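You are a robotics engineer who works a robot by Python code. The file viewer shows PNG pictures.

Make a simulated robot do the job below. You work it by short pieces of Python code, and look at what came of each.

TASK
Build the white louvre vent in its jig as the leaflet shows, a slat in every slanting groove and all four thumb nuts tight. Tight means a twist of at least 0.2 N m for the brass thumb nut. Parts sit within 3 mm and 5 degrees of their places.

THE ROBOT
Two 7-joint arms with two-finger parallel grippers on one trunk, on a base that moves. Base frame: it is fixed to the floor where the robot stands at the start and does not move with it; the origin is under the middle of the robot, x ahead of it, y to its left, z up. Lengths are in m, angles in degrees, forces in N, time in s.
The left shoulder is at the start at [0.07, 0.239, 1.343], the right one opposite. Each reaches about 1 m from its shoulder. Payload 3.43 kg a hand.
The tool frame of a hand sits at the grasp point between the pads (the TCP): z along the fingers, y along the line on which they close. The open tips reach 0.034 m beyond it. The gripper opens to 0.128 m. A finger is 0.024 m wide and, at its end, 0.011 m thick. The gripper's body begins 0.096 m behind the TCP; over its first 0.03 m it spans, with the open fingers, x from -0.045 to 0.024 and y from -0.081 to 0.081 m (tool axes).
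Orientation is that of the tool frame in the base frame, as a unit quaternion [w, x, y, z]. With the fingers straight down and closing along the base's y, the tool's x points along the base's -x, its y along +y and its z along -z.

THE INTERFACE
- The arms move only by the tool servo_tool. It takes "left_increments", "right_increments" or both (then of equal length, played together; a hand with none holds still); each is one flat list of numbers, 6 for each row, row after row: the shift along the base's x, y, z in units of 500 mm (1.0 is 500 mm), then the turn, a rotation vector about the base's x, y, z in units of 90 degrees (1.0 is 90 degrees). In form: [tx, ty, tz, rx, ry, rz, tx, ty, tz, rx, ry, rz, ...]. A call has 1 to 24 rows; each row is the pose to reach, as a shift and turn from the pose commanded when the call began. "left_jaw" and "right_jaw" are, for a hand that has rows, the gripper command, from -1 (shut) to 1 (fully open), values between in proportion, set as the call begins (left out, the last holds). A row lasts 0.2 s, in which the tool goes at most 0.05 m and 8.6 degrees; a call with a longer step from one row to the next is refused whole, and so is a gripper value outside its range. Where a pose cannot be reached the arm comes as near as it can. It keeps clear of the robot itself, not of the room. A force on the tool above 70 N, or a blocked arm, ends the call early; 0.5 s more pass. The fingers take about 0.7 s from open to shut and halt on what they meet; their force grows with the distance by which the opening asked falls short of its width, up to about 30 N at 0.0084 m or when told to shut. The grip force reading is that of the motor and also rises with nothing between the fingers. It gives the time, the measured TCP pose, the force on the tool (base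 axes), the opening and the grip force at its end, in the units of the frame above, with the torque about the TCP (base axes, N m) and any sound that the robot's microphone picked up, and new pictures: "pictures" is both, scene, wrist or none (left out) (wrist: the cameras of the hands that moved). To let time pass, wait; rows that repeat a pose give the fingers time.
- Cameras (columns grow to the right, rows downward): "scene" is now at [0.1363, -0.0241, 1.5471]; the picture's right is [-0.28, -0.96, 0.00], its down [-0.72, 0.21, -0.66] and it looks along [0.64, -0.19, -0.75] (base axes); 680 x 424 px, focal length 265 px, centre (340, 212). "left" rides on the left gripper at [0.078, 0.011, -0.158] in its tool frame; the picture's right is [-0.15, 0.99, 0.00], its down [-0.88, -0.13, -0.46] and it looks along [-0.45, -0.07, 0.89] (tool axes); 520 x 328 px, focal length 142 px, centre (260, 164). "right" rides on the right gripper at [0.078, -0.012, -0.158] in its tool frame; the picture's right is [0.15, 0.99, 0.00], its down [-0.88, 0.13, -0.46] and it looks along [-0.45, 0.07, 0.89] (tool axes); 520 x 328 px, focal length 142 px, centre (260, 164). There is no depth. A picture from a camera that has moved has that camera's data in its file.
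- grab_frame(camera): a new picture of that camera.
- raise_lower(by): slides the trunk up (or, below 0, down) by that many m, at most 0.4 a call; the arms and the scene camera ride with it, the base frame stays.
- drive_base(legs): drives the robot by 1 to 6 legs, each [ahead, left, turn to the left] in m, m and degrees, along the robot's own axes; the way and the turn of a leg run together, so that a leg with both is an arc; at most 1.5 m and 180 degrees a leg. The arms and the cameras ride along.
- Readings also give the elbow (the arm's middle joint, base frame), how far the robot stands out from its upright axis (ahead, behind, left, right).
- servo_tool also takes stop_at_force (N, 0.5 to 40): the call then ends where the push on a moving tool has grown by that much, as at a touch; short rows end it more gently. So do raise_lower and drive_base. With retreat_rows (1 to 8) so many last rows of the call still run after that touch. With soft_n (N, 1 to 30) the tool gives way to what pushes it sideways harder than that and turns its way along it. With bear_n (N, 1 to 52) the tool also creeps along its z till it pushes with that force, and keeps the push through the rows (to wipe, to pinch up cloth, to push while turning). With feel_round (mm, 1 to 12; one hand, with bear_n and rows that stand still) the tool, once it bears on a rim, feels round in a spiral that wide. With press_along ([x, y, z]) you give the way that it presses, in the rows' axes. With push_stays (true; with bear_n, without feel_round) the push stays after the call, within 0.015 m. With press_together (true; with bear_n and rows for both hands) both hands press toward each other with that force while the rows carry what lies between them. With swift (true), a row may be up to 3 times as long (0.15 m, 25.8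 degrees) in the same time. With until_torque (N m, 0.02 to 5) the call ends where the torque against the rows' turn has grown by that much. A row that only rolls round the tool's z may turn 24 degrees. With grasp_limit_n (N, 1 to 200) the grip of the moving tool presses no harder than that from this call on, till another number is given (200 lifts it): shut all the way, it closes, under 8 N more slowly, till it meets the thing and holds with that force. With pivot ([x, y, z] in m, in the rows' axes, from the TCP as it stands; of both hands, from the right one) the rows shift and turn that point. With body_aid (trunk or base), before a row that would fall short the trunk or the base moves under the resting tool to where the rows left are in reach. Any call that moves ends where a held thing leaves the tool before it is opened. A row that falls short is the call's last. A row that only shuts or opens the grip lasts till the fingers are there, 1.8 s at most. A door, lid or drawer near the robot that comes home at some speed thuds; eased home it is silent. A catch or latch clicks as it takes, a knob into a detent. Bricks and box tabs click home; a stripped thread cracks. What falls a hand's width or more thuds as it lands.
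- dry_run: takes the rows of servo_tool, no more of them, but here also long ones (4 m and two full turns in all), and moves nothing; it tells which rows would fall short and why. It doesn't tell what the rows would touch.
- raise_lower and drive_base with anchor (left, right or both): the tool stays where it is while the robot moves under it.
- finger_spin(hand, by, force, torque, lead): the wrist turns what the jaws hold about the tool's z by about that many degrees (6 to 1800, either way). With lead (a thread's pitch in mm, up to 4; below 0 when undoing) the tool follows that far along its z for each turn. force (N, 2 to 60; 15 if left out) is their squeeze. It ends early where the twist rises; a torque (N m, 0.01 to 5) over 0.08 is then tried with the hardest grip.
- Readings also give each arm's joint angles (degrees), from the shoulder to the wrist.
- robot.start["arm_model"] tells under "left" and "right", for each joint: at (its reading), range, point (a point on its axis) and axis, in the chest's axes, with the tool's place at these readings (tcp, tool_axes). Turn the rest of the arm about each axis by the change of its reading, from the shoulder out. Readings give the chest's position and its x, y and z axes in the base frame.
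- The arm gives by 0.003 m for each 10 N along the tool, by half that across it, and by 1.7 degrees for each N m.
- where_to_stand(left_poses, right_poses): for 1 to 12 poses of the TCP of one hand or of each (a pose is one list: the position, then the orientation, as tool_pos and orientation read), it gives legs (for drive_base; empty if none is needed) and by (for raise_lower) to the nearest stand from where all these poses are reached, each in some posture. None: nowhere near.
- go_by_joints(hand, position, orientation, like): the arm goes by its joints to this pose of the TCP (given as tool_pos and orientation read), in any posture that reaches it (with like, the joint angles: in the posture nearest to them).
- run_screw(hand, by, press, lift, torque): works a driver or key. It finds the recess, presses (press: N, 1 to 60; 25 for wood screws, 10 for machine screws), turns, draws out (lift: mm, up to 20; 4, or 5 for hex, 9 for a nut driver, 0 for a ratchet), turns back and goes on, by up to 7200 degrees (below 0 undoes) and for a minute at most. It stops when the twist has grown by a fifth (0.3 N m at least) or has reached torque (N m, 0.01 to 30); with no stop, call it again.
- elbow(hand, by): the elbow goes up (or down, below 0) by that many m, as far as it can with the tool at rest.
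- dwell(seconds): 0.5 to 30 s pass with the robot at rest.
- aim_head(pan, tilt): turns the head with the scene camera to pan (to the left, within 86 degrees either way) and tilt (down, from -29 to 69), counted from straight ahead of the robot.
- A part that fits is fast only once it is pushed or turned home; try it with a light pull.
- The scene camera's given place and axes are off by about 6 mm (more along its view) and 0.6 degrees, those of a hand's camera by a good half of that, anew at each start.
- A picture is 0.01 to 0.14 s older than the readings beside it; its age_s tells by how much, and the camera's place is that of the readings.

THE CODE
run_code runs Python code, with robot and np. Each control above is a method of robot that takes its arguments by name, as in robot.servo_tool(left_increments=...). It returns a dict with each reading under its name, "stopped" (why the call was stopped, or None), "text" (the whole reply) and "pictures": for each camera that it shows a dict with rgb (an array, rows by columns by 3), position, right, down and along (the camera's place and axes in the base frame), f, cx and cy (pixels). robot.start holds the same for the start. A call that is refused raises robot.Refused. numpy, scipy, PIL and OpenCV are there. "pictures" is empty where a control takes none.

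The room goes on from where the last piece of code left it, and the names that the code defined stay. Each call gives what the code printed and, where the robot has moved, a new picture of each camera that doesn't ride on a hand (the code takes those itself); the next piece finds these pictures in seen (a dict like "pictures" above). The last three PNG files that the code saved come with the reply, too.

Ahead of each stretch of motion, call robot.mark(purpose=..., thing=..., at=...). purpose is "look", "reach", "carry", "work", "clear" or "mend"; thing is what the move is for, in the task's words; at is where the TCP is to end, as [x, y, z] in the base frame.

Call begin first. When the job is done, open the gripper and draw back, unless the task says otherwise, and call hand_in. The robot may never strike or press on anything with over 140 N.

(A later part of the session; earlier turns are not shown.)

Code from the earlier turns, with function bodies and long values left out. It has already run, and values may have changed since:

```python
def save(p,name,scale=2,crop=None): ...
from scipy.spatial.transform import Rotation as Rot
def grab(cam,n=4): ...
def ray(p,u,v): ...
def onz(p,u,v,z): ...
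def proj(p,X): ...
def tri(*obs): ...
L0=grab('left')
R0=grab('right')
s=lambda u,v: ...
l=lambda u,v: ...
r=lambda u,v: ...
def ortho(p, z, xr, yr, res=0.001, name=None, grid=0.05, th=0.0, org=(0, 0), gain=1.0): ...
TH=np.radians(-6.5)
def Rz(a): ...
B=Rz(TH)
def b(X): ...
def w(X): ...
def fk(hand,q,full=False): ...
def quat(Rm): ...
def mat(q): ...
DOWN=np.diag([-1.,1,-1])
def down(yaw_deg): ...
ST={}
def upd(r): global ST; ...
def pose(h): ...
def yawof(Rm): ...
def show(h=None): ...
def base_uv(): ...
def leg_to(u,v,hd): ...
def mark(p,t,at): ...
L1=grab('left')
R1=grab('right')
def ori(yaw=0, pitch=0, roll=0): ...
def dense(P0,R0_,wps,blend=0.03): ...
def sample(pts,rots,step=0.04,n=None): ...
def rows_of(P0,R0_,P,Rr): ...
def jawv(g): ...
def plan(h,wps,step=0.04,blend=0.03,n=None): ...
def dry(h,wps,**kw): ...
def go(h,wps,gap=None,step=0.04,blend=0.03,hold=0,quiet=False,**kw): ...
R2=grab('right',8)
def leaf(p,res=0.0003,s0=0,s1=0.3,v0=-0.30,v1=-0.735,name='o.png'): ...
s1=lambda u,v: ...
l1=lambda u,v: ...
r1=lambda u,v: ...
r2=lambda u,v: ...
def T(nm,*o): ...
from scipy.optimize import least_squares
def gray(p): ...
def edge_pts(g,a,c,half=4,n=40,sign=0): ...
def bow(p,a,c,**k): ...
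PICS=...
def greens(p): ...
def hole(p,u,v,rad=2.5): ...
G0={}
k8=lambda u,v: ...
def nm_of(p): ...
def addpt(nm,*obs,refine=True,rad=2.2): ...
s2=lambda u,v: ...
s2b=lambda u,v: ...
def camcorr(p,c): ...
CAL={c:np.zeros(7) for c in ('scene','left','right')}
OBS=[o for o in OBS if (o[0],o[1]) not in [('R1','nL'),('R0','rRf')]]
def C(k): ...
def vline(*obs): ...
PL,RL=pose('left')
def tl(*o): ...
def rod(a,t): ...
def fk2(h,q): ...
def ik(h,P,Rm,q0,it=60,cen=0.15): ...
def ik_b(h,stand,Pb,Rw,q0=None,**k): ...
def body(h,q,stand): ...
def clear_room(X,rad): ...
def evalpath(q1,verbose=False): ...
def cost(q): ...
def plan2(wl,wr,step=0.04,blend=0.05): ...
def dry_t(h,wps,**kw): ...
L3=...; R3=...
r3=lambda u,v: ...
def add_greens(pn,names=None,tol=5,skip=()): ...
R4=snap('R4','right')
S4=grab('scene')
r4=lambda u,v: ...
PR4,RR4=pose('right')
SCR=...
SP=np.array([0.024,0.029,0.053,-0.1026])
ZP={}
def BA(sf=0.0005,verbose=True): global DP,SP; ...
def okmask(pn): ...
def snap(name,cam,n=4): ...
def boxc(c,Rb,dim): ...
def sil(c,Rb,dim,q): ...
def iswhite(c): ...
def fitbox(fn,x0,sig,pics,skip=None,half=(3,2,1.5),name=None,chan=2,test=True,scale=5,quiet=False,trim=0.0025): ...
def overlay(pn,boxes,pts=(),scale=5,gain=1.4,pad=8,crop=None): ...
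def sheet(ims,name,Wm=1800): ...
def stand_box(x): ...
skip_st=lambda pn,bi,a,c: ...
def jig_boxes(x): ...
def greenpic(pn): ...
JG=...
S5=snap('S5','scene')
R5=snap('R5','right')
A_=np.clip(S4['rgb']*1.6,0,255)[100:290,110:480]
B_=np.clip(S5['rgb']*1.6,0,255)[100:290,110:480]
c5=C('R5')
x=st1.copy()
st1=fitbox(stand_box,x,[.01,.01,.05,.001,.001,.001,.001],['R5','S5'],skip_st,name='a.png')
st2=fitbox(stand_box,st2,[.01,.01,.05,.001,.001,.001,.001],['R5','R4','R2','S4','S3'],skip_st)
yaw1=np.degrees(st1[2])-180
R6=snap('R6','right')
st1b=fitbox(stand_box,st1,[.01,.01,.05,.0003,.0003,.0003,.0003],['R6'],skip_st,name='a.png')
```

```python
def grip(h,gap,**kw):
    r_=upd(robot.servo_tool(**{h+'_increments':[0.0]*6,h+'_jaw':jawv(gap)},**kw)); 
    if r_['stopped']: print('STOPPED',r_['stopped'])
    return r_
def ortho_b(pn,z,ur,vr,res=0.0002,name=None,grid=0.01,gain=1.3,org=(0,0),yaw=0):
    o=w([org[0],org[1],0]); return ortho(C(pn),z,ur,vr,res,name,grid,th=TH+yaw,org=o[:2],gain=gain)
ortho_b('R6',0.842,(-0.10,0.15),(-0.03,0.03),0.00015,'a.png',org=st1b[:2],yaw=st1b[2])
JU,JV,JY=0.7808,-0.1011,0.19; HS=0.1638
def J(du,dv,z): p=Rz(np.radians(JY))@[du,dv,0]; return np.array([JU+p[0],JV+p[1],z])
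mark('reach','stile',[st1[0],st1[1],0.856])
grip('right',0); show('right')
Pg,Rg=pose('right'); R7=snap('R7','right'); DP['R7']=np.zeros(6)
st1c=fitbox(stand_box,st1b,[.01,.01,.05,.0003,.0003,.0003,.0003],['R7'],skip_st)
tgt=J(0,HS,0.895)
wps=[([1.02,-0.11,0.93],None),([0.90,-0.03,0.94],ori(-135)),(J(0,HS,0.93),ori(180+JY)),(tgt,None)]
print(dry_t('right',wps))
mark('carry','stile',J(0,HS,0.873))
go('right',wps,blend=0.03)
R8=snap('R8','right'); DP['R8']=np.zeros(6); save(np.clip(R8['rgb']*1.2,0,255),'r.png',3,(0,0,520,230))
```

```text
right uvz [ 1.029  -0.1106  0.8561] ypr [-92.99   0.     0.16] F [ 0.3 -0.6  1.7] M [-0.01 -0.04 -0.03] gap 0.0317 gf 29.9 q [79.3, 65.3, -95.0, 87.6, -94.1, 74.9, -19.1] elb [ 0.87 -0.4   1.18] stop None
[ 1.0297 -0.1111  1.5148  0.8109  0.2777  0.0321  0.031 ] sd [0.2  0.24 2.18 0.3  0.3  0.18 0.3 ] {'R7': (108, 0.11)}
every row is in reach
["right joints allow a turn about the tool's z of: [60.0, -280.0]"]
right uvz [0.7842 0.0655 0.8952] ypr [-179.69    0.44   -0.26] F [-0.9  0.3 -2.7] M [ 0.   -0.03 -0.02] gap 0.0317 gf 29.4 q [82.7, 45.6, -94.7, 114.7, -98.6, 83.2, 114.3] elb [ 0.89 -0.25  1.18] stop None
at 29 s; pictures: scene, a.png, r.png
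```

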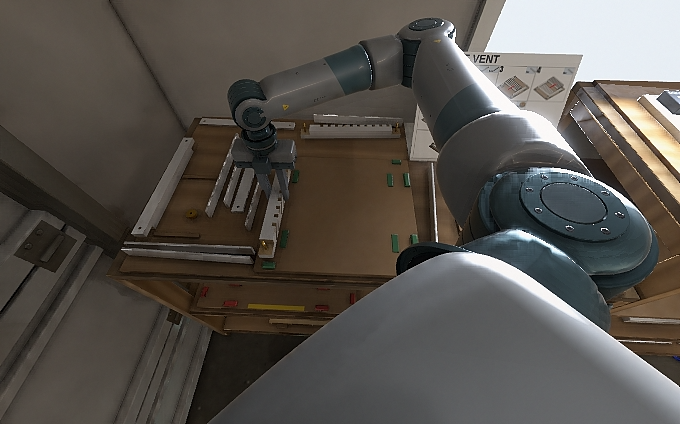

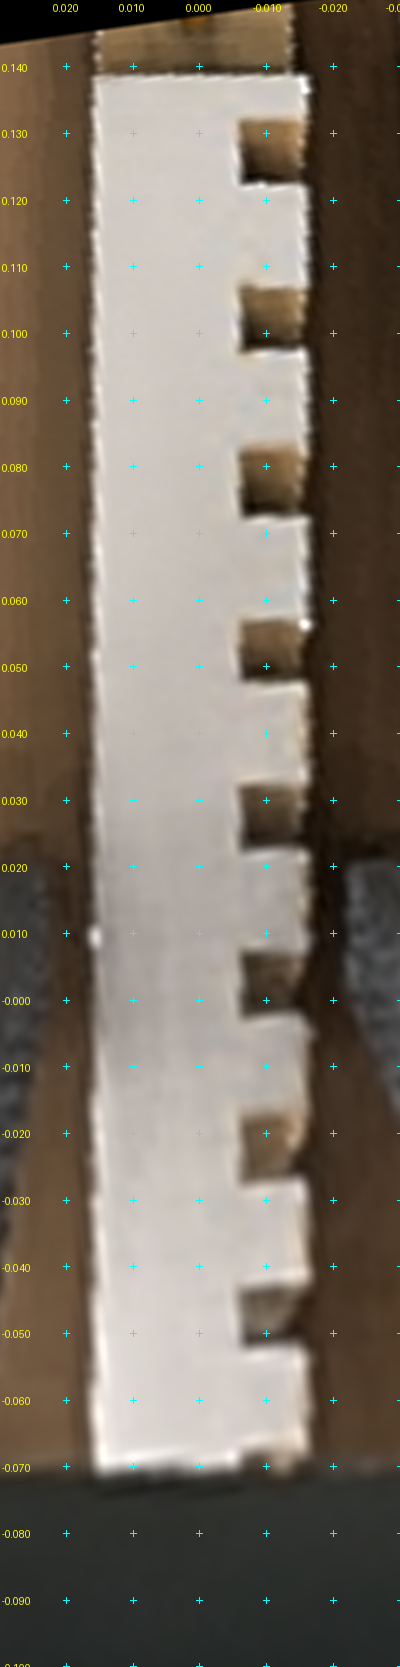

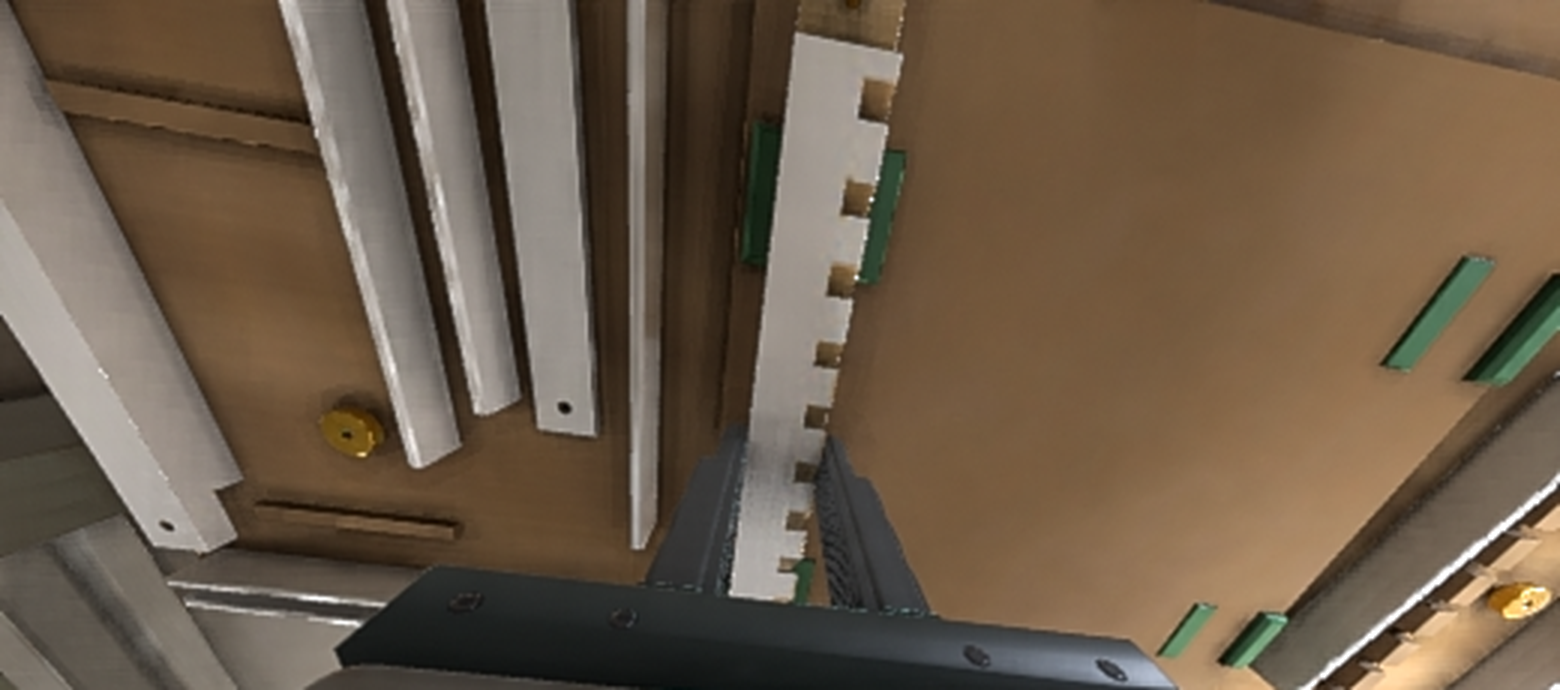

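```python
r_=robot.grab_frame(camera='right'); print(r_['text']); print(r_.keys())
print(b(R8['position']), b(pose('right')[0]+pose('right')[1]@[0.078,-0.012,-0.158]))
for k in ['R4','R5','R6','R7','R8']:
    p=PICS[k][0]; P,Rm=p.get('tool',(PR4,RR4)); print(k,Rm.T@(p['position']-P),Rm.T@p['along'],Rm.T@p['right'])
r8=lambda u,v:(R8,u/3,v/3)
addpt('sAn',r8(564,407),rad=3.5); addpt('nL',r8(347,435),rad=2.2); addpt('rLn',r8(166,525),rad=3)
add_greens('R8',['iFR','iNR','oNR'])
BA(verbose=False)
```

```text
taken
dict_keys(['stopped', 'text', 'taken', 'pictures'])
[0.8618 0.079  1.0528] [0.8634 0.0786 1.0525]
R4 [ 0.0783 -0.0122 -0.1583] [-0.4506  0.0656  0.8902] [0.1455 0.9894 0.0006]
R5 [ 0.0807 -0.0109 -0.1593] [-0.4511  0.0665  0.89  ] [0.1463 0.9892 0.0003]
R6 [ 0.0791 -0.0112 -0.1569] [-0.4515  0.0657  0.8899] [0.1451 0.9894 0.0007]
R7 [ 0.0791 -0.0112 -0.1569] [-0.4517  0.0657  0.8898] [0.145  0.9894 0.0005]
R8 [ 0.0764 -0.0123 -0.1583] [-0.451   0.0658  0.8901] [0.1468 0.9891 0.0011]
R8 iFR [479.8 104.3 395. ] [ 0.6 -1.7]
R8 iNR [395.8 210.3 116. ] [ 0.2 -0.7]
R8 oNR [419.3 213.2 195. ] [ 0.9 -1.9]
scene [ 2.1  0.1 -3.3] [-0.32  0.02 -0.07] sd [1.1 1.3 1.2] [0.08 0.07 0.05]
left [ 1.  -4.7 -6.8] [-0.08  0.15  0.09] sd [0.2 0.8 1.3] [0.09 0.06 0.06]
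right [0.6 1.6 4. ] [ 0.21 -0.22  0.36] sd [0.2 0.8 1.3] [0.08 0.05 0.05]
cost 95.6 rms 0.224 SP [ 0.0239  0.0292  0.0532 -0.1044] [[-0.0, 0.0, -0.1, 0.0, 0.2, 0.2, 0.3, -0.0], [0.0, 0.0, 0.1, -0.3, -0.1, -0.1, -0.3, 0.4], [0.2, 0.2, -0.1, 0.0, 0.2, 0.2, 0.1, 0.3]]
[('S2', 'st1R', [-0.0, 0.8]), ('S2', 'st1L', [-0.1, 1.0]), ('S2', 's1c2', [-0.7, -0.2]), ('L3', 'eFL', [0.8, -0.2]), ('R4', 's2c1', [0.9, 0.6]), ('R4', 's1c1', [1.8, -0.1]), ('R8', 'oNR', [-0.7, 1.2])]
at 29 s; pictures: none, as the robot has not moved
```

```python
def from_ypr(P,ypr): return w(P),B@Rot.from_euler('zyx',ypr,degrees=True).as_matrix()@DOWN
R0['tool']=(np.array(robot.start['right_tool_pos']),mat(robot.start['right_orientation']))
L0['tool']=(np.array(robot.start['left_tool_pos']),mat(robot.start['left_orientation']))
R1['tool']=from_ypr([0.749,-0.2459,0.962],[0.08,0.12,0.11]); L1['tool']=(PL,RL)
R2['tool']=from_ypr([1.0766,-0.5038,1.0971],[-0.17,-32.21,0.04]); R3['tool']=from_ypr([0.7721,-0.5995,0.9894],[-134.85,-0.11,0.31]); L3['tool']=from_ypr([0.6023,0.2298,1.013],[34.74,0.36,-0.01]); R4['tool']=(PR4,RR4)
import inspect
SDP=[.0004,.001]
src_BA=None
def BA(sf=0.0005,verbose=True,sp_=.0004,sr_=.001):
    global SP,DP,SDD
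    cnt={}
    for o in OBS: cnt[o[1]]=cnt.get(o[1],0)+1
    names=sorted(n for n in cnt if cnt[n]>1); ob=[o for o in OBS if o[1] in names]; pn=[k for k in PICS if any(o[0]==k for o in ob)]; cams=list(CAL); m=25+6*len(pn)
    x0=np.concatenate([CAL[c] for c in cams]+[SP]+[DP.get(k,np.zeros(6)) for k in pn]+[G0[n] for n in names])
    idx={k:[i for i,o in enumerate(ob) if o[0]==k] for k in pn}; pi=np.array([names.index(o[1]) for o in ob]); UV=np.array([o[2:4] for o in ob],float)
    SG=np.array([0.45 if (o[1][0] in 'eoi' and PICS[o[0]][1]!='scene') or o[1][:2] in('st','s1','s2','lf') else 0.22 for o in ob])[:,None]
    def f(x,raw=False):
        Cc=x[:21].reshape(3,7); sp=x[21:25]; D=x[25:m].reshape(-1,6); Xb=x[m:].reshape(-1,3); X=w(Xb); res=np.zeros((len(ob),2))
        for j,k in enumerate(pn):
            p,cam=PICS[k]; q=camcorr(p,Cc[cams.index(cam)]+np.append(D[j],0)); res[idx[k]]=proj(q,X[pi[idx[k]]])-UV[idx[k]]
        sx=np.array([[sp[0],-sp[2],sp[3]],[sp[0],-sp[1],sp[3]],[sp[0],sp[1],sp[3]],[sp[0],sp[2],sp[3]]]); ex=[]
        for k,cam,P,Rm,uv in SCR:
            if cam in NOM: ex.append((proj(camcorr(NOM[cam],Cc[cams.index(cam)]),sx)-np.array(uv)).ravel()/0.4)
        if raw: return res,ex
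        e=res/SG; nr=np.linalg.norm(e,axis=1,keepdims=True); e=e/np.sqrt(np.sqrt(1+(nr/2)**2))
        sg=np.array([[.006,.006,.009,.01,.01,.01,sf],[.004,.004,.005,.007,.007,.007,sf],[.004,.004,.005,.007,.007,.007,sf]])
        zp=[(Xb[names.index(n),2]-z)/s_ for n,(z,s_) in ZP.items() if n in names]
        return np.concatenate([e.ravel(),(Cc/sg).ravel(),(D/np.array([sp_]*3+[sr_]*3)).ravel(),[(sp[0]-0.024)/0.001],zp]+ex)
    so=least_squares(f,x0,x_scale=0.001,max_nfev=30); x=so.x; cov=np.linalg.inv(so.jac.T@so.jac); sd=np.sqrt(np.diag(cov))
    for i,c in enumerate(cams):
        CAL[c]=x[7*i:7*i+7]; print(c,np.round(CAL[c][:3]*1000,1),np.round(np.degrees(CAL[c][3:6]),2),'sd',np.round(sd[7*i:7*i+3]*1000,1),np.round(np.degrees(sd[7*i+3:7*i+6]),2))
    SP=x[21:25]; X=x[m:].reshape(-1,3); res,ex=f(x,True); print('cost',round(so.cost,1),'rms',np.sqrt((res**2).mean()).round(3),'SP',SP)
    for n,P,s_ in zip(names,X,sd[m:].reshape(-1,3)):
        G0[n]=P
        if verbose: print(n,P,np.round(s_*1000,1))
    print([(o[0],o[1],np.round(e,1).tolist()) for o,e in zip(ob,res) if np.hypot(*e)>0.7])
    DP.update(dict(zip(pn,x[25:m].reshape(-1,6))))
NOM={}
for cam,off in (('right',[0.078,-0.012,-0.158]),('left',[0.078,0.011,-0.158])):
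    ps=[p for p,c in PICS.values() if c==cam and 'tool' in p]
    NOM[cam]=dict(position=np.array(off),f=141.7,cx=260.,cy=164.,**{k:np.mean([p['tool'][1].T@p[k] for p in ps],0) for k in('right','down','along')})
    print(cam,np.mean([p['tool'][1].T@(p['position']-p['tool'][0]) for p in ps],0))
BA(verbose=False,sp_=0.002,sr_=0.002)
for k,(p,cam) in PICS.items():
    if k in DP and 'tool' in p and k[-1]!='g' and np.any(DP[k]):
        P,Rm=p['tool']; A=np.stack([p['right'],p['down'],p['along']],1)
        print(k,'tool-implied minus stated',np.round(b(P+Rm@NOM[cam]['position']-p['position'])*1000,1),'fitted',np.round(b(A@DP[k][:3])*1000,1),np.round(np.degrees(DP[k][3:]),2))
for k in ['S0','S1','S2','S3','S4','S5']:
    p=PICS[k][0];A=np.stack([p['right'],p['down'],p['along']],1); print(k,b(p['position']),np.round(b(A@DP[k][:3])*1000,1),np.round(np.degrees(DP[k][3:]),2))
```

```text
right [ 0.0781 -0.0111 -0.1579]
left [ 0.0769  0.0116 -0.1579]
scene [ 2.2 -0.2 -3.3] [-0.36 -0.03 -0.02] sd [1.8 2.3 2.4] [0.13 0.12 0.1 ]
left [ 2.1 -4.  -6.3] [-0.04  0.14  0.1 ] sd [0.3 1.5 2.3] [0.14 0.11 0.1 ]
right [0.2 0.2 4.9] [ 0.12 -0.12  0.37] sd [0.3 1.5 2.3] [0.13 0.09 0.08]
cost 51.9 rms 0.199 SP [ 0.0238  0.0295  0.0537 -0.1023]
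[('S2', 'st1R', [0.1, 0.8]), ('S2', 'st1L', [-0.1, 0.9]), ('R4', 's2c1', [0.8, 0.6]), ('R4', 's1c1', [1.8, 0.0]), ('R8', 'oNR', [-0.6, 0.8])]
L0 tool-implied minus stated [-0.6 -1.4  1.8] fitted [ 0.3 -0.3  0.5] [-0.05  0.    0.04]
R0 tool-implied minus stated [-0.6 -2.   0.9] fitted [ 1.2 -0.6  0.8] [-0.01  0.01 -0.05]
L1 tool-implied minus stated [-1.3 -1.  -1.6] fitted [-1.2  0.2 -0.2] [0.02 0.04 0.02]
R1 tool-implied minus stated [ 0.  -1.9  0.3] fitted [-0.3 -0.4  0.2] [-0.04  0.01  0.03]
R2 tool-implied minus stated [-0.2 -0.9  0.2] fitted [ 0.4 -0.9 -0.1] [ 0.03 -0.02 -0.05]
R3 tool-implied minus stated [ 0.8  2.  -0.5] fitted [ 1.   1.1 -0.2] [ 0.02 -0.01  0.02]
L3 tool-implied minus stated [-1.3 -0.2  0.2] fitted [-0.8  0.6  0.2] [ 0.03 -0.01 -0.06]
R4 tool-implied minus stated [ 0.2 -0.3 -0.3] fitted [ 0.1  0.4 -0.1] [ 0.01 -0.    0.01]
R5 tool-implied minus stated [-1.3 -2.6 -1.3] fitted [-0.2 -1.2 -1. ] [-0.01  0.03 -0.04]
R8 tool-implied minus stated [ 1.6 -0.3 -0.3] fitted [-0.7  1.2 -0.1] [-0.   -0.03  0.12]
S0 [ 0.1382 -0.0085  1.5471] [-0.1 -0.2 -0.3] [-0.   -0.01  0.01]
S1 [ 0.3769 -0.1424  1.4274] [-0.3  0.3 -0.1] [0.   0.01 0.01]
S2 [ 0.3777 -0.1434  1.4292] [0.2 0.5 0.3] [-0.04  0.02 -0.02]
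S3 [ 0.3756 -0.1444  1.4285] [-0.4  0.   0. ] [ 0.01 -0.02  0.  ]
S4 [ 0.361  -0.1149  1.419 ] [ 0.3 -0.5  0.1] [ 0.01 -0.02 -0.01]
S5 [ 0.3613 -0.1143  1.4197] [ 0.5 -0.1  0.1] [-0.    0.01  0.01]
at 29 s; pictures: none, as the robot has not moved
```

```python
for k in ('R6','R7'): DP[k]=np.zeros(6)
BA(verbose=True,sp_=0.0007,sr_=0.0008)
gp=[greenpic(k) for k in ['R1','R3','R4','R5','R8','L1','L3','S3','S4']]
JG=fitbox(jig_boxes,JG,[.005]*2+[.02,.005]+[.004]*11,gp,test=False,half=(2,1.5,1.2),trim=0.002); print(np.degrees(JG[2]))
def jig_in(pn,name=None,quiet=False):
    g=greenpic(pn); x=fitbox(lambda y:jig_boxes(np.concatenate([y,JG[4:]])),JG[:4],[.003,.003,.001,.0015],[g],test=False,half=(4,2.5,1.5,1.2),trim=0.002,name=name,quiet=quiet,scale=3); return x
j8=jig_in('R8','b.png')
P8,R8m=R8['tool']; Rrel=B.T@R8m@DOWN.T
def held_box(x,Rrel=Rrel): return [(np.array(x[:3]),Rz(x[3])@Rot.from_rotvec([0,x[4],0]).as_matrix()@Rrel,np.array([0.2777,0.0321,0.031]))]
c0=b(P8)+[0,0,-0.0295]
h8=fitbox(held_box,[*c0,0,0],[.003,.003,.001,.01,.003],['R8'],skip_st,name='a.png',half=(4,2,1.5))
print('yaw',np.degrees(h8[3]),yawof(R8m))
```

```text
scene [ 2.4 -0.5 -4.4] [-0.37 -0.03 -0.02] sd [1.2 1.6 1.5] [0.09 0.08 0.06]
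left [ 2.3 -4.2 -7.2] [-0.03  0.15  0.11] sd [0.3 1.  1.5] [0.1  0.06 0.06]
right [0.1 0.1 4.2] [ 0.05 -0.16  0.37] sd [0.2 1.  1.5] [0.09 0.05 0.06]
cost 63.3 rms 0.214 SP [ 0.0233  0.03    0.0546 -0.102 ]
eFL [0.9589 0.0644 0.8307] [0.6 0.5 1.9]
eFR [ 0.9597 -0.2636  0.8309] [0.8 0.6 2. ]
eNL [0.6018 0.0634 0.8302] [0.6 0.5 2. ]
eNR [ 0.6035 -0.2655  0.8291] [0.7 0.6 2.2]
iFL [0.8853 0.04   0.8278] [0.5 0.4 1.9]
iFR [ 0.8865 -0.2398  0.8277] [0.6 0.5 1.9]
iNL [0.6748 0.0393 0.8284] [0.5 0.4 1.9]
iNR [ 0.6759 -0.2405  0.8279] [0.4 0.5 1.9]
lfBL [ 0.9844 -0.3092  0.8159] [0.7 0.8 2.1]
lfTL [ 1.1349 -0.3075  1.0756] [1.2 0.9 1.9]
lfTR [ 1.1372 -0.7309  1.0725] [8.6 8.4 5.1]
n1 [ 0.7319 -0.4718  0.8224] [0.5 0.6 1.9]
n2 [ 0.8263 -0.4864  0.8227] [0.6 0.6 1.9]
n3 [ 0.7304 -0.5888  0.8226] [0.6 0.8 1.9]
nL [0.7439 0.3061 0.8234] [0.6 0.6 1.9]
oFL [0.8853 0.0884 0.8304] [0.6 0.5 1.9]
oFR [ 0.885  -0.2879  0.8314] [0.7 0.5 2. ]
oNL [0.6743 0.0879 0.8303] [0.5 0.5 1.9]
oNR [ 0.6755 -0.2896  0.8316] [0.5 0.5 1.9]
rLf [1.0079 0.4098 0.8432] [1.3 1.3 2.1]
rLn [0.6806 0.4059 0.8421] [0.7 0.6 1.9]
rRf [ 0.933  -0.5308  0.8415] [0.7 0.7 1.9]
rRn [ 0.6044 -0.5362  0.8416] [0.6 0.7 1.8]
s1c1 [ 0.9962 -0.1815  0.8423] [0.7 0.8 2.1]
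s1c2 [ 1.0288 -0.1822  0.843 ] [0.8 1.  2.1]
s2c1 [1.0777 0.019  0.8425] [0.9 1.  2.4]
s2c2 [1.1087 0.0218 0.8428] [0.9 0.9 2.4]
sAf [1.0845 0.1889 0.8189] [1.5 0.7 2.3]
sAn [0.7753 0.1873 0.8179] [0.5 0.5 1.9]
sBl [1.1405 0.4054 0.8201] [4.3 2.7 3.7]
sBr [1.1349 0.0962 0.8188] [0.8 0.7 2.2]
st1L [1.0305 0.1109 0.8571] [2.5 1.2 3.1]
st1R [ 1.0107 -0.2001  0.8553] [0.8 0.9 2.1]
st2L [1.091  0.0361 0.8604] [0.8 0.9 2.4]
[('S2', 'st1R', [-0.0, 0.8]), ('S2', 'st1L', [-0.1, 0.9]), ('L1', 'st1L', [-0.2, 0.7]), ('S2', 'lfTL', [0.0, 0.8]), ('R4', 's2c1', [0.8, 0.6]), ('R4', 's1c1', [1.7, 0.0]), ('R8', 'oNR', [-0.9, 1.2])]
[ 0.7813 -0.1004  0.0038  0.8276  0.1642  0.0243  0.0244  0.1785  0.105   0.0152  0.0151  0.0005  0.0048  0.0494  0.0274] sd [0.05 0.04 0.23 0.09 0.09 0.11 0.11 0.07 0.06 0.13 0.11 0.18 0.16 0.14 0.19] {'R1g': (337, 0.17), 'R3g': (89, 0.29), 'R4g': (223, 0.15), 'R5g': (272, 0.2), 'R8g': (244, 0.38), 'L1g': (326, 0.2), 'L3g': (273, 0.2), 'S3g': (298, 0.11), 'S4g': (240, 0.1)}
0.21491189150690734
[ 0.7801 -0.1     0.0032  0.8273] sd [0.12 0.15 0.53 0.13] {'R8g': (278, 0.23)}
[ 0.785   0.067   0.8657 -0.0035  0.    ] sd [0.54 0.21 0.73 2.23 2.94] {'R8': (86, 0.12)}
yaw -0.20093898791897108 [-179.6871    0.4437   -0.2559]
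at 29 s; pictures: b.png, a.png
```

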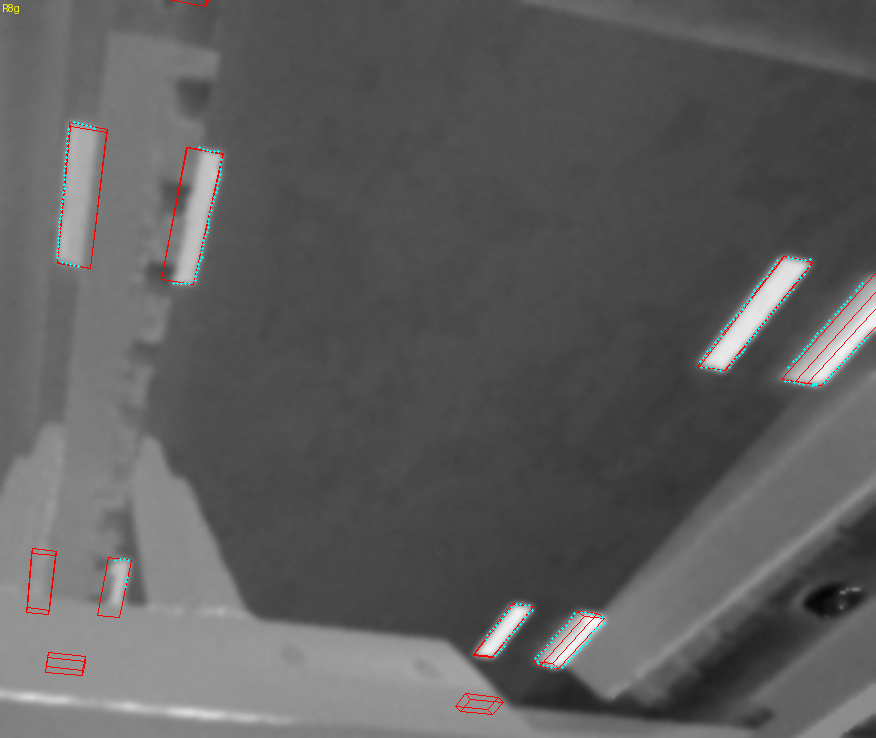

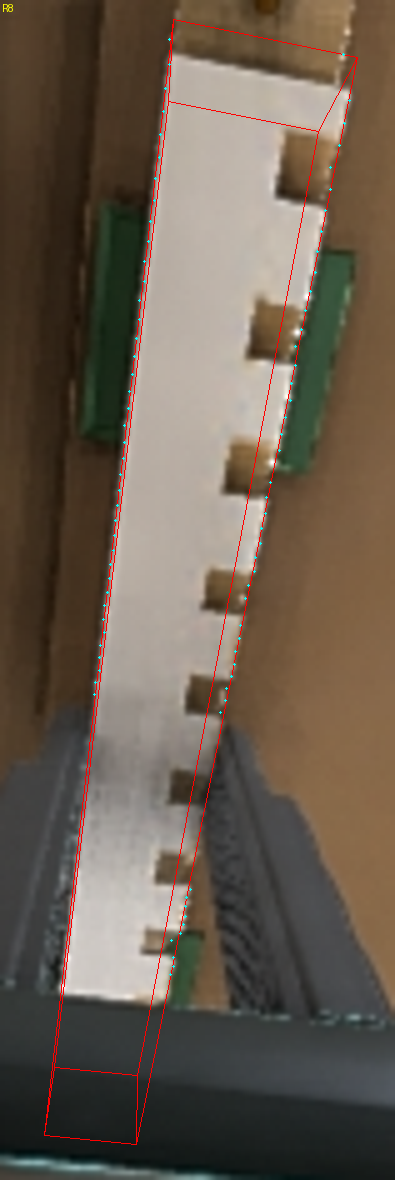

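```python
OBS=[o for o in OBS if (o[0],o[1]) not in [('R8','oNR'),('R4','s1c1'),('R4','s2c1')]]
BA(verbose=False,sp_=0.0007,sr_=0.0008)
def camA(pn): q=C(pn); return b(q['position']),B.T@np.stack([q['right'],q['down'],q['along']],1)
def transfer(box,p_from,p_to):
    c,Rb,dim=box; o1,A1=camA(p_from); o2,A2=camA(p_to); M=A2@A1.T
    return (o2+M@(c-o1),M@Rb,dim)
def refit_box(box,pn,sig,skip=None,name=None,half=(2.5,1.5,1.5),**k):
    c,Rb,dim=box
    fn=lambda x:[(c+Rb@x[:3],Rb@Rot.from_rotvec(x[3:6]).as_matrix(),dim)]
    x=fitbox(fn,np.zeros(6),sig,pn if isinstance(pn,list) else [pn],skip,name=name,half=half,**k); return fn(x)[0]
def desc(box): return np.round(box[0],4),np.round(Rot.from_matrix(box[1]).as_euler('ZYX',degrees=True),2)
st1c=fitbox(stand_box,st1c,[.01,.01,.05,.0003,.0003,.0003,.0003],['R7'],skip_st)
hb=transfer(stand_box(st1c)[0],'R7','R8'); print(desc(hb))
hb=refit_box(hb,'R8',[.001,.001,.0003,.002,.002,.005],skip_st,'a.png'); print(desc(hb))
def jig_in(pn,use,name=None,quiet=False):
    g=greenpic(pn); return fitbox(lambda y:[bx for i,bx in enumerate(jig_boxes(np.concatenate([y,JG[4:]]))) if i in use],JG[:4],[.003,.003,.001,.0015],[g],test=False,half=(4,2.5,1.5,1.2),trim=0.002,name=name,quiet=quiet,scale=3)
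j8=jig_in('R8',[0,1,3,6,9]); j8b=jig_in('R8',[0,1]); print(np.degrees(j8[2]))
for j in (j8,j8b): print('channel',j[:2]+(Rz(j[2])@[0,JG[4],0])[:2])
```

```text
scene [ 2.3 -0.3 -4. ] [-0.38 -0.02 -0.03] sd [1.2 1.6 1.5] [0.09 0.08 0.06]
left [ 2.3 -4.4 -6.8] [-0.02  0.15  0.1 ] sd [0.3 1.  1.5] [0.1  0.06 0.06]
right [ 0.1 -0.2  4.7] [ 0.05 -0.16  0.36] sd [0.2 1.  1.5] [0.09 0.05 0.06]
cost 53.7 rms 0.172 SP [ 0.0232  0.03    0.0546 -0.1014]
[('S2', 'st1R', [0.0, 0.8]), ('S2', 'st1L', [-0.1, 0.9]), ('L1', 'st1L', [-0.2, 0.7]), ('S2', 'lfTL', [0.0, 0.8]), ('R8', 'iFR', [-0.2, 0.8])]
[ 1.0291 -0.111   1.5138  0.8108  0.2777  0.032   0.0309] sd [0.21 0.24 2.28 0.3  0.3  0.18 0.3 ] {'R7': (108, 0.18)}
(array([0.7805, 0.0671, 0.8666]), array([ 0.1 ,  0.58, -0.22]))
[ 0.0001  0.     -0.      0.      0.0002 -0.0004] sd [0.16 0.2  0.29 2.   1.97 2.11] {'R8': (107, 0.13)}
(array([0.7805, 0.0671, 0.8666]), array([ 0.08,  0.59, -0.22]))
[ 0.7803 -0.1     0.0035  0.8268] sd [0.12 0.15 0.59 0.16] {'R8g': (192, 0.2)}
[ 0.7803 -0.1001  0.0037  0.8279] sd [0.24 0.17 0.98 0.69] {'R8g': (83, 0.11)}
0.2031310436596869
channel [0.7797 0.0642]
channel [0.7796 0.0641]
at 29 s; pictures: a.png
```

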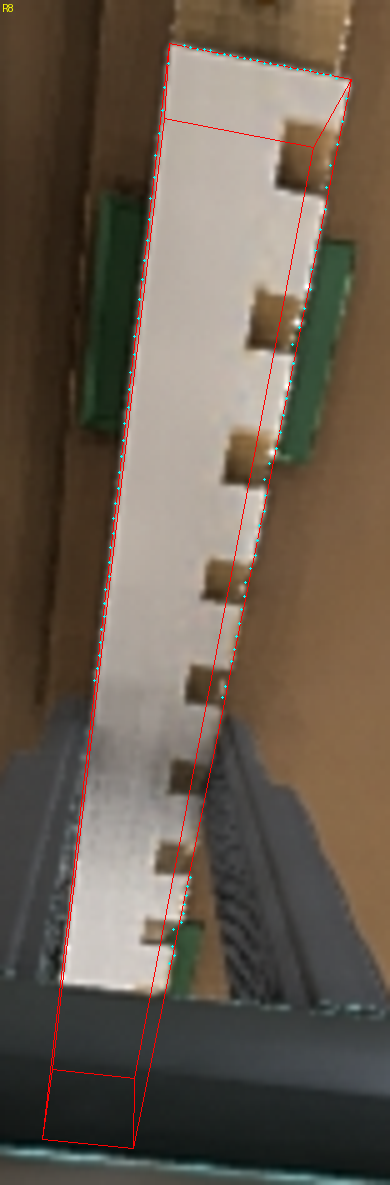

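```python
EST={}
def meas(h): return np.array(ST[h+'_tool_pos']),mat(ST[h+'_orientation'])
def pose(h): return EST[h] if h in EST else meas(h)
def show(h=None):
    for hh in ([h] if h else ['left','right']):
        P,Rm=meas(hh); Pe,Re=pose(hh)
        print(hh,'uvz',b(P),'d_est',np.round(b(P-Pe)*1000,1),'ypr',np.round(yawof(Rm),2),'dR',np.round(np.degrees(b(Rot.from_matrix(Rm@Re.T).as_rotvec())),2),'F',np.round(b(ST[hh+'_contact_force']),1),'M',np.round(b(ST[hh+'_moment']),2),'gap',ST[hh+'_finger_gap'],'gf',ST[hh+'_grasp_force'],'q',np.round(ST[hh+'_joint angles']).astype(int).tolist(),'elb',np.round(b(ST[hh+'_elbow']),2))
def go(h,wps,gap=None,step=0.04,blend=0.03,hold=0,quiet=False,n=None,**kw):
    P,Rr=plan(h,wps,step,blend,n)
    if hold:
        P=np.vstack([P]+[P[-1:]]*hold); Rr=Rot.concatenate([Rr]+[Rr[-1:]]*hold)
    nch=int(np.ceil(len(P)/24))
    for idx in np.array_split(np.arange(len(P)),nch):
        P0,R0_=pose(h); a={h+'_increments':rows_of(P0,R0_,P[idx],Rr[idx])}
        if gap is not None: a[h+'_jaw']=jawv(gap); gap=None
        r_=upd(robot.servo_tool(**a,**kw)); EST[h]=(P[idx[-1]],Rr[int(idx[-1])].as_matrix())
        extra=[x for x in r_['text'].split('\n') if not x.startswith(('left_','right_','clock','trunk','robot x','stands','chest','head','right joints allow'))]
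        if extra: print(extra)
        if r_['stopped'] or 'soft_n' in kw or 'bear_n' in kw:
            if not quiet: show(h); quiet=True
            EST[h]=meas(h)
            if r_['stopped']: print('STOPPED',r_['stopped']); break
    if not quiet: show(h)
    return r_
def snap(name,cam,n=4):
    p=grab(cam,n); PICS[name]=(p,cam); DP[name]=np.zeros(6)
    if cam!='scene': p['gap']=ST[cam+'_finger_gap']; p['tool']=meas(cam); p['est']=pose(cam)
    return p
def tool_for(box,c_t,R_t,h='right',base=None):
    P,Rm=base or pose(h); M=R_t@box[1].T
    return np.asarray(c_t)+M@(b(P)-box[0]),B@M@B.T@Rm
# best estimate of the tool from the localised camera
def tool_from_cam(pn):
    p,cam=PICS[pn]; A=np.stack([p['right'],p['down'],p['along']],1); Rm=p['tool'][1]
    return p['position']+A@DP[pn][:3]-Rm@NOM[cam]['position'],Rm
EST['right']=tool_from_cam('R8'); print(b(EST['right'][0]))
Rt=Rz(np.radians(0.2))
p1=tool_for(hb,[0.7797,0.0643,0.857],Rt); p2=tool_for(hb,[0.7797,0.0643,0.8385],Rt)
mark('carry','stile',p2[0])
go('right',[p1,p2],step=0.005,blend=0.003,stop_at_force=5)
R9=snap('R9','right'); hb9=transfer(hb,'R8','R9'); hb9=refit_box(hb9,'R9',[.001,.001,.0003,.002,.002,.005],skip_st); print(desc(hb9)); j9=jig_in('R9',[0,1,3,6,9]); print('channel',j9[:2]+(Rz(j9[2])@[0,JG[4],0])[:2],'bottom above board',hb9[0][2]-0.0155-j9[3])
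save(np.clip(R9['rgb']*1.4,0,255),'r.png',6,(200,0,360,210))
```

```text
[0.7822 0.0664 0.8953]
["stopped in row 8 (right hand): the force on the tool changed by as much as was asked; the commanded pose now lies on the row's line, as far along as the tool got"]
right uvz [0.7803 0.0626 0.8733] d_est [-0.7 -0.9  6.1] ypr [-179.69   -0.55    0.38] dR [ 0.41 -0.41 -0.12] F [ 1.9  0.  -3.1] M [ 0.06 -0.24 -0.07] gap 0.0317 gf 29.9 q [80, 46, -95, 116, -102, 82, 116] elb [ 0.89 -0.26  1.17]
STOPPED stopped in row 8 (right hand): the force on the tool changed by as much as was asked; the commanded pose now lies on the row's line, as far along as the tool got
[-0.0002 -0.     -0.      0.      0.0001  0.0021] sd [0.16 0.2  0.29 2.   1.97 2.08] {'R9': (108, 0.11)}
(array([0.7801, 0.0634, 0.8465]), array([ 0.06, -0.54,  0.25]))
[ 0.7816 -0.1005  0.003   0.8289] sd [0.13 0.13 0.6  0.12] {'R9g': (236, 0.22)}
channel [0.7811 0.0637] bottom above board 0.0020309086721099767
at 31 s; pictures: scene, r.png
```

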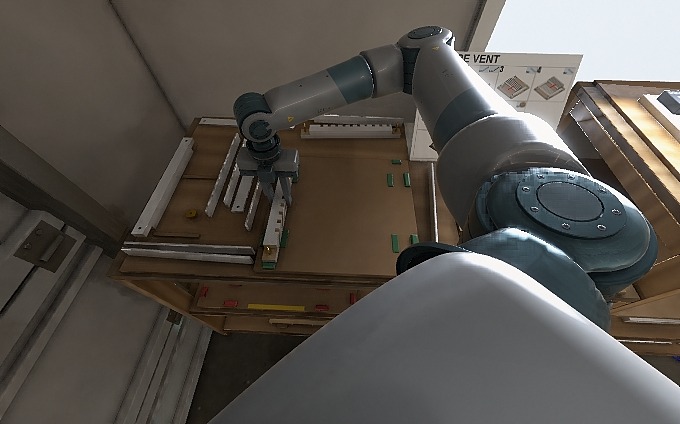

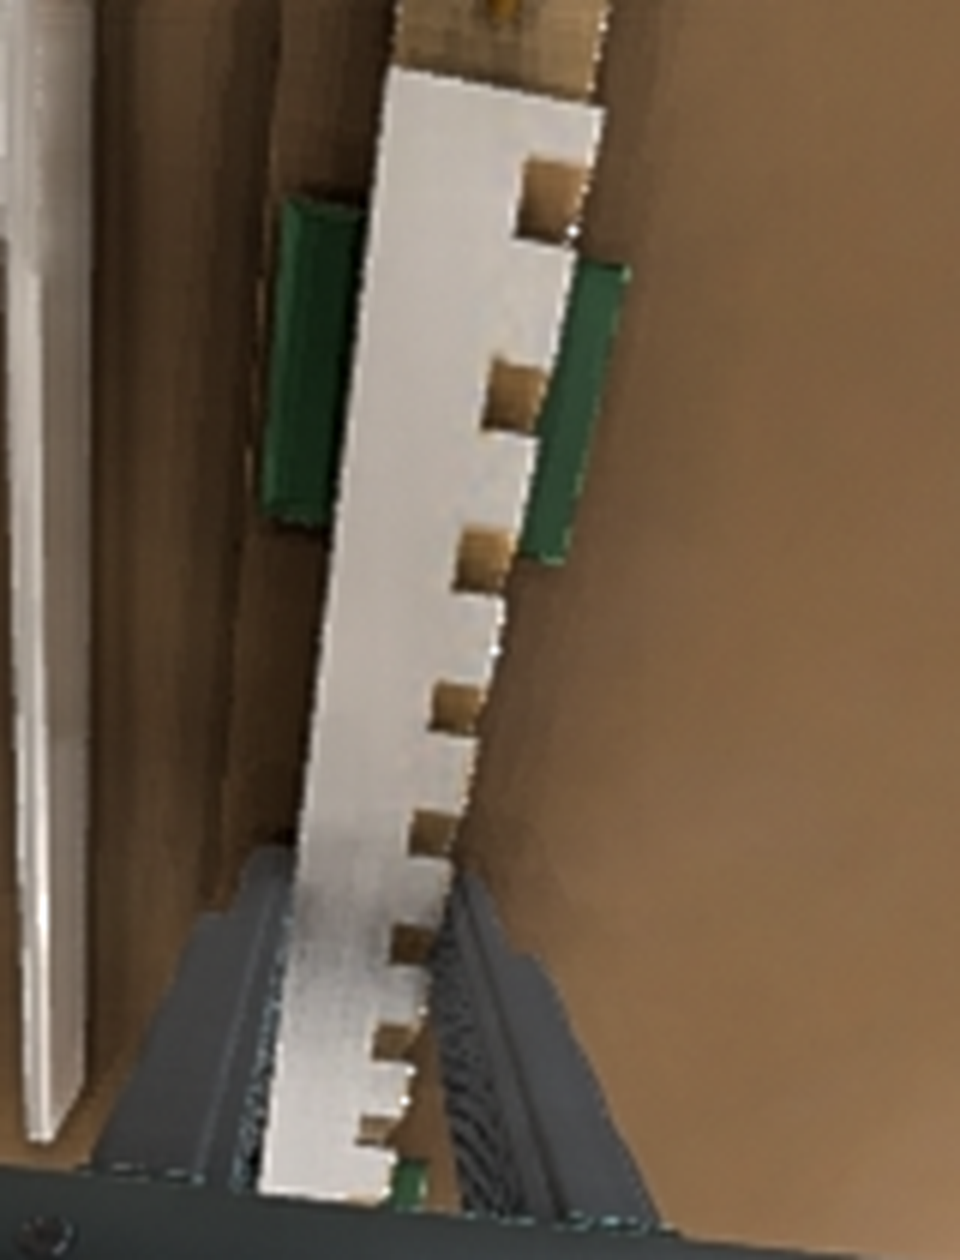

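```python
def rel(h,ds,**k):
    P,Rm=pose(h); return go(h,[(b(P)+np.array(d),None) for d in ds],**k)
mark('work','stile',b(pose('right')[0])+[0.001,0,-0.003])
rel('right',[[0.0011,0.0004,-0.0003],[0.0011,0.0004,-0.0045]],step=0.002,blend=0,hold=2)
R9=snap('R9b','right'); hb9=transfer(hb,'R8','R9b'); hb9=refit_box(hb9,'R9b',[.001,.001,.0003,.002,.002,.005],skip_st); print(desc(hb9)); j9=jig_in('R9b',[0,1,3,6,9]); print('channel',j9[:2]+(Rz(j9[2])@[0,JG[4],0])[:2],'bottom above board',hb9[0][2]-0.0155-j9[3])
```

```text
right uvz [0.7822 0.0631 0.8734] d_est [0.8 0.  4.6] ypr [-179.69   -0.45    0.14] dR [-0.24  0.1   0.01] F [ 0.4 -0.6  3.1] M [-0.1  -0.02 -0.04] gap 0.0317 gf 30.2 q [80, 46, -95, 115, -102, 82, 115] elb [ 0.89 -0.25  1.16]
[-0.0002 -0.     -0.      0.      0.0001  0.0021] sd [0.16 0.19 0.29 2.   1.97 2.04] {'R9b': (108, 0.12)}
(array([0.7795, 0.0636, 0.8454]), array([ 0.18, -0.24,  0.04]))
[ 0.7807 -0.1004  0.0041  0.8289] sd [0.13 0.13 0.63 0.13] {'R9bg': (232, 0.25)}
channel [0.7801 0.0637] bottom above board 0.0010063551751394728
at 32 s; pictures: scene
```

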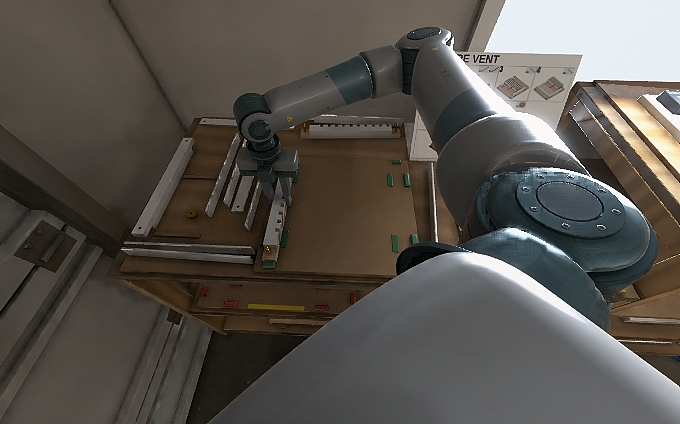

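```python
def dry_w(h,wps,sub=2):
    P0,R0_=pose(h); Ps=[];Rs=[];Pp,Rp=P0,R0_
    for P,Rm in wps:
        Rm=Rp if Rm is None else Rm; rv=Rot.from_matrix(Rm@Rp.T).as_rotvec()
        for t in np.arange(1,sub+1)/sub: Ps.append(Pp+t*(w(P)-Pp)); Rs.append(Rot.from_rotvec(rv*t).as_matrix()@Rp)
        Pp,Rp=w(P),Rm
    return robot.dry_run(**{h+'_increments':rows_of(P0,R0_,np.array(Ps),Rot.from_matrix(np.array(Rs)))})['text']
y2=np.degrees(st2[2])
for off in (0,0.03):
    c=st2[:2]-off*np.array([np.cos(st2[2]),np.sin(st2[2])])
    print(off,'A',dry_w('right',[([0.78,0.064,0.93],None),([*c,0.93],ori(y2-180)),([*c,0.856],None),([*c,0.93],None),([0.92,-0.2,0.93],ori(-45)),([0.781+off,-0.2645,0.92],ori(0)),([0.781+off,-0.2645,0.873],None)]))
    print(off,'B',dry_w('right',[([0.78,0.064,0.93],None),([*c,0.93],ori(y2)),([*c,0.856],None),([*c,0.93],None),([0.92,-0.2,0.93],ori(135)),([0.781+off,-0.2645,0.92],ori(180)),([0.781+off,-0.2645,0.873],None)]))
```

```text
0 A every row is in reach
0 B every row is in reach
0.03 A every row is in reach
0.03 B every row is in reach
at 32 s; pictures: scene
```

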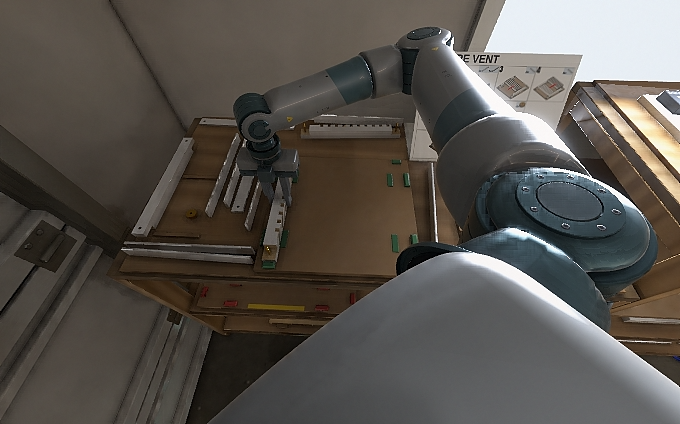

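```python
P=b(pose('right')[0])
mark('clear','stile',P+[0,0,0.05])
grip('right',0.048)
mark('reach','stile',[st2[0],st2[1],0.856])
go('right',[([P[0],P[1],0.935],None),([1.0,-0.08,0.94],ori(-110)),([st2[0],st2[1],0.925],ori(y2-180)),([st2[0],st2[1],0.897],None)],blend=0.03)
R10=snap('R10','right'); S6=snap('S6','scene')
st2b=fitbox(stand_box,st2,[.01,.01,.05,.0003,.0003,.0003,.0003],['R10'],skip_st,name='a.png',half=(4,2,1.5)); print(st2)
save(np.clip(R10['rgb']*1.2,0,255),'r.png',3,(0,0,520,230))
```

```text
right uvz [ 1.1025 -0.1195  0.8995] d_est [ 0.8 -1.5  2.5] ypr [-87.15  -0.09  -0.07] dR [-0.07 -0.09 -0.37] F [ 0.3 -0.1 -0.1] M [-0.03  0.02 -0.02] gap 0.0477 gf 0.0 q [84, 62, -94, 72, -90, 80, -38] elb [ 0.88 -0.37  1.19]
[ 1.1015 -0.1178  1.6257  0.8106  0.2775  0.0319  0.0327] sd [0.12 0.25 1.47 0.3  0.3  0.17 0.3 ] {'R10': (171, 0.1)}
[ 1.1017 -0.118   1.6271  0.8105  0.2775  0.0317  0.0327]
at 38 s; pictures: scene, a.png, r.png
```

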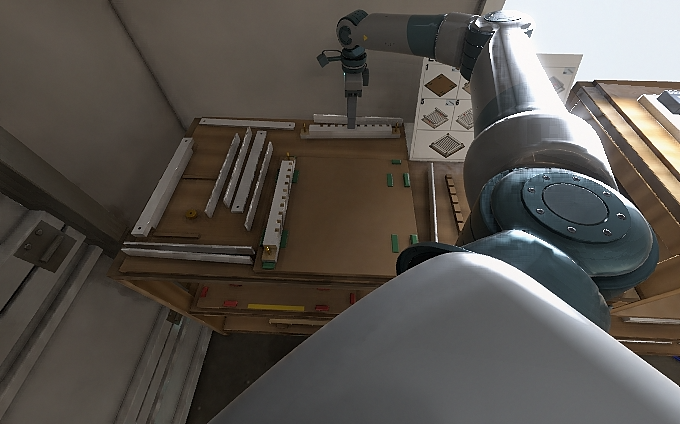

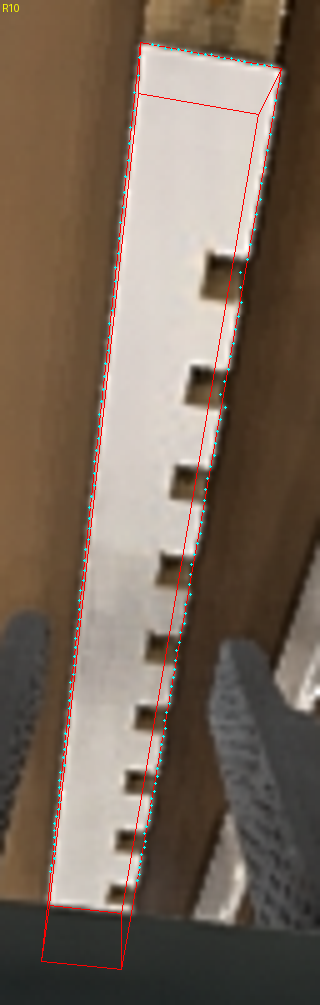

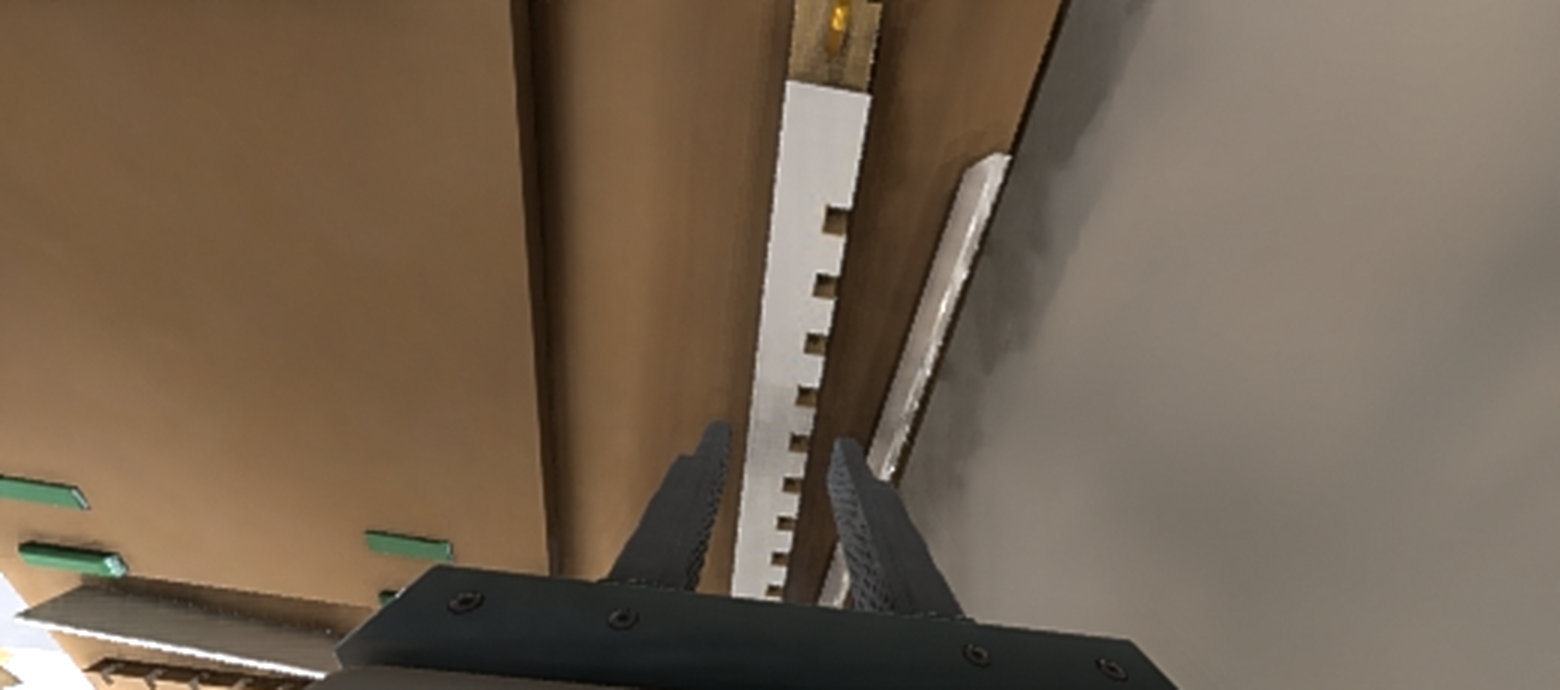

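```python
def sync(h,pn,wts=(0.3,0.5,0.2)):
    p,cam=PICS[pn]; Pc,Rm=tool_from_cam(pn); Pm=meas(h)[0]; Pe=pose(h)[0]
    EST[h]=(wts[0]*Pm+wts[1]*Pc+wts[2]*Pe,Rm); print('sync: tool-est',np.round(b(Pm-Pe)*1000,1),'cam-est',np.round(b(Pc-Pe)*1000,1))
sync('right','R10')
go('right',[([st2[0],st2[1],0.856],ori(y2-180))],step=0.025)
grip('right',0); show('right')
R11=snap('R11','right')
x=st2b.copy(); x[3]=0.8108; x[4]=0.2777;x[5]=0.032; x[6]=0.0312
st2c=fitbox(stand_box,x,[.01,.01,.05,.0003,.0001,.0001,.0001],['R11'],skip_st,half=(4,2,1.5))
hb=stand_box(st2c)[0]; sync('right','R11')
Rt=Rz(np.radians(180.2)); cR=np.array([JG[0],JG[1],0])+Rz(JG[2])@[0,-JG[4],0]
pt=tool_for(hb,cR+[0,0,0.8445+0.016],Rt); P=b(pose('right')[0])
wps=[(P+[-0.008,0,0.07],None),([0.95,-0.17,0.935],ori(-45)),(pt[0]+[0,0,0.035],pt[1]),pt]
mark('carry','stile',pt[0]-[0,0,0.016])
go('right',wps,blend=0.03)
R12=snap('R12','right'); save(np.clip(R12['rgb']*1.1,0,255),'r.png',3,(0,0,520,230))
hb2=transfer(hb,'R11','R12'); hb2=refit_box(hb2,'R12',[.001,.001,.0003,.002,.002,.005],skip_st); print(desc(hb2))
j=jig_in('R12',[9,10,6,3],'b.png'); print('channel',j[:2]+(Rz(j[2])@[0,-JG[4],0])[:2],'bottom above board',hb2[0][2]-0.0156-j[3])
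```

```text
sync: tool-est [ 0.8 -1.5  2.5] cam-est [ 1.1 -0.8  1.7]
right uvz [ 1.1019 -0.1184  0.8566] d_est [ 0.2 -0.4  0.6] ypr [-86.66  -0.09  -0.07] dR [-0.07 -0.09  0.11] F [-0.   0.9 -0.5] M [0.02 0.01 0.02] gap 0.0477 gf 0.1 q [80, 61, -94, 70, -91, 76, -39] elb [ 0.88 -0.37  1.18]
right uvz [ 1.1022 -0.1187  0.8566] d_est [ 0.5 -0.7  0.6] ypr [-86.66   0.    -0.  ] dR [0.   0.   0.11] F [0.2 0.3 0.3] M [0.01 0.01 0.  ] gap 0.0315 gf 29.9 q [80, 61, -94, 70, -90, 76, -39] elb [ 0.88 -0.37  1.18]
[ 1.1022 -0.1182  1.6271  0.8108  0.2777  0.032   0.0312] sd [0.19 0.16 2.03 0.29 0.1  0.09 0.1 ] {'R11': (111, 0.1)}
sync: tool-est [ 0.5 -0.7  0.6] cam-est [ 1.1  0.6 -0.7]
right uvz [ 0.7805 -0.2659  0.8899] d_est [-1.1 -1.5 -0.1] ypr [ 0.31 -0.09  0.35] dR [ 0.35 -0.09 -0.  ] F [-0.4 -0.4 -1.7] M [ 0.01 -0.03 -0.04] gap 0.0315 gf 30.4 q [80, 96, -102, 141, -106, 76, -89] elb [ 0.75 -0.59  1.22]
[-0.      0.0001 -0.     -0.      0.0001  0.0004] sd [0.16 0.18 0.29 2.   1.97 1.89] {'R12': (99, 0.12)}
(array([ 0.7799, -0.2649,  0.8622]), array([-179.76,   -0.09,   -0.36]))
[ 0.7796 -0.0994  0.0044  0.8273] sd [0.13 0.14 0.63 0.17] {'R12g': (167, 0.18)}
channel [ 0.7803 -0.2636] bottom above board 0.019283410028390735
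at 45 s; pictures: scene, r.png, b.png
```

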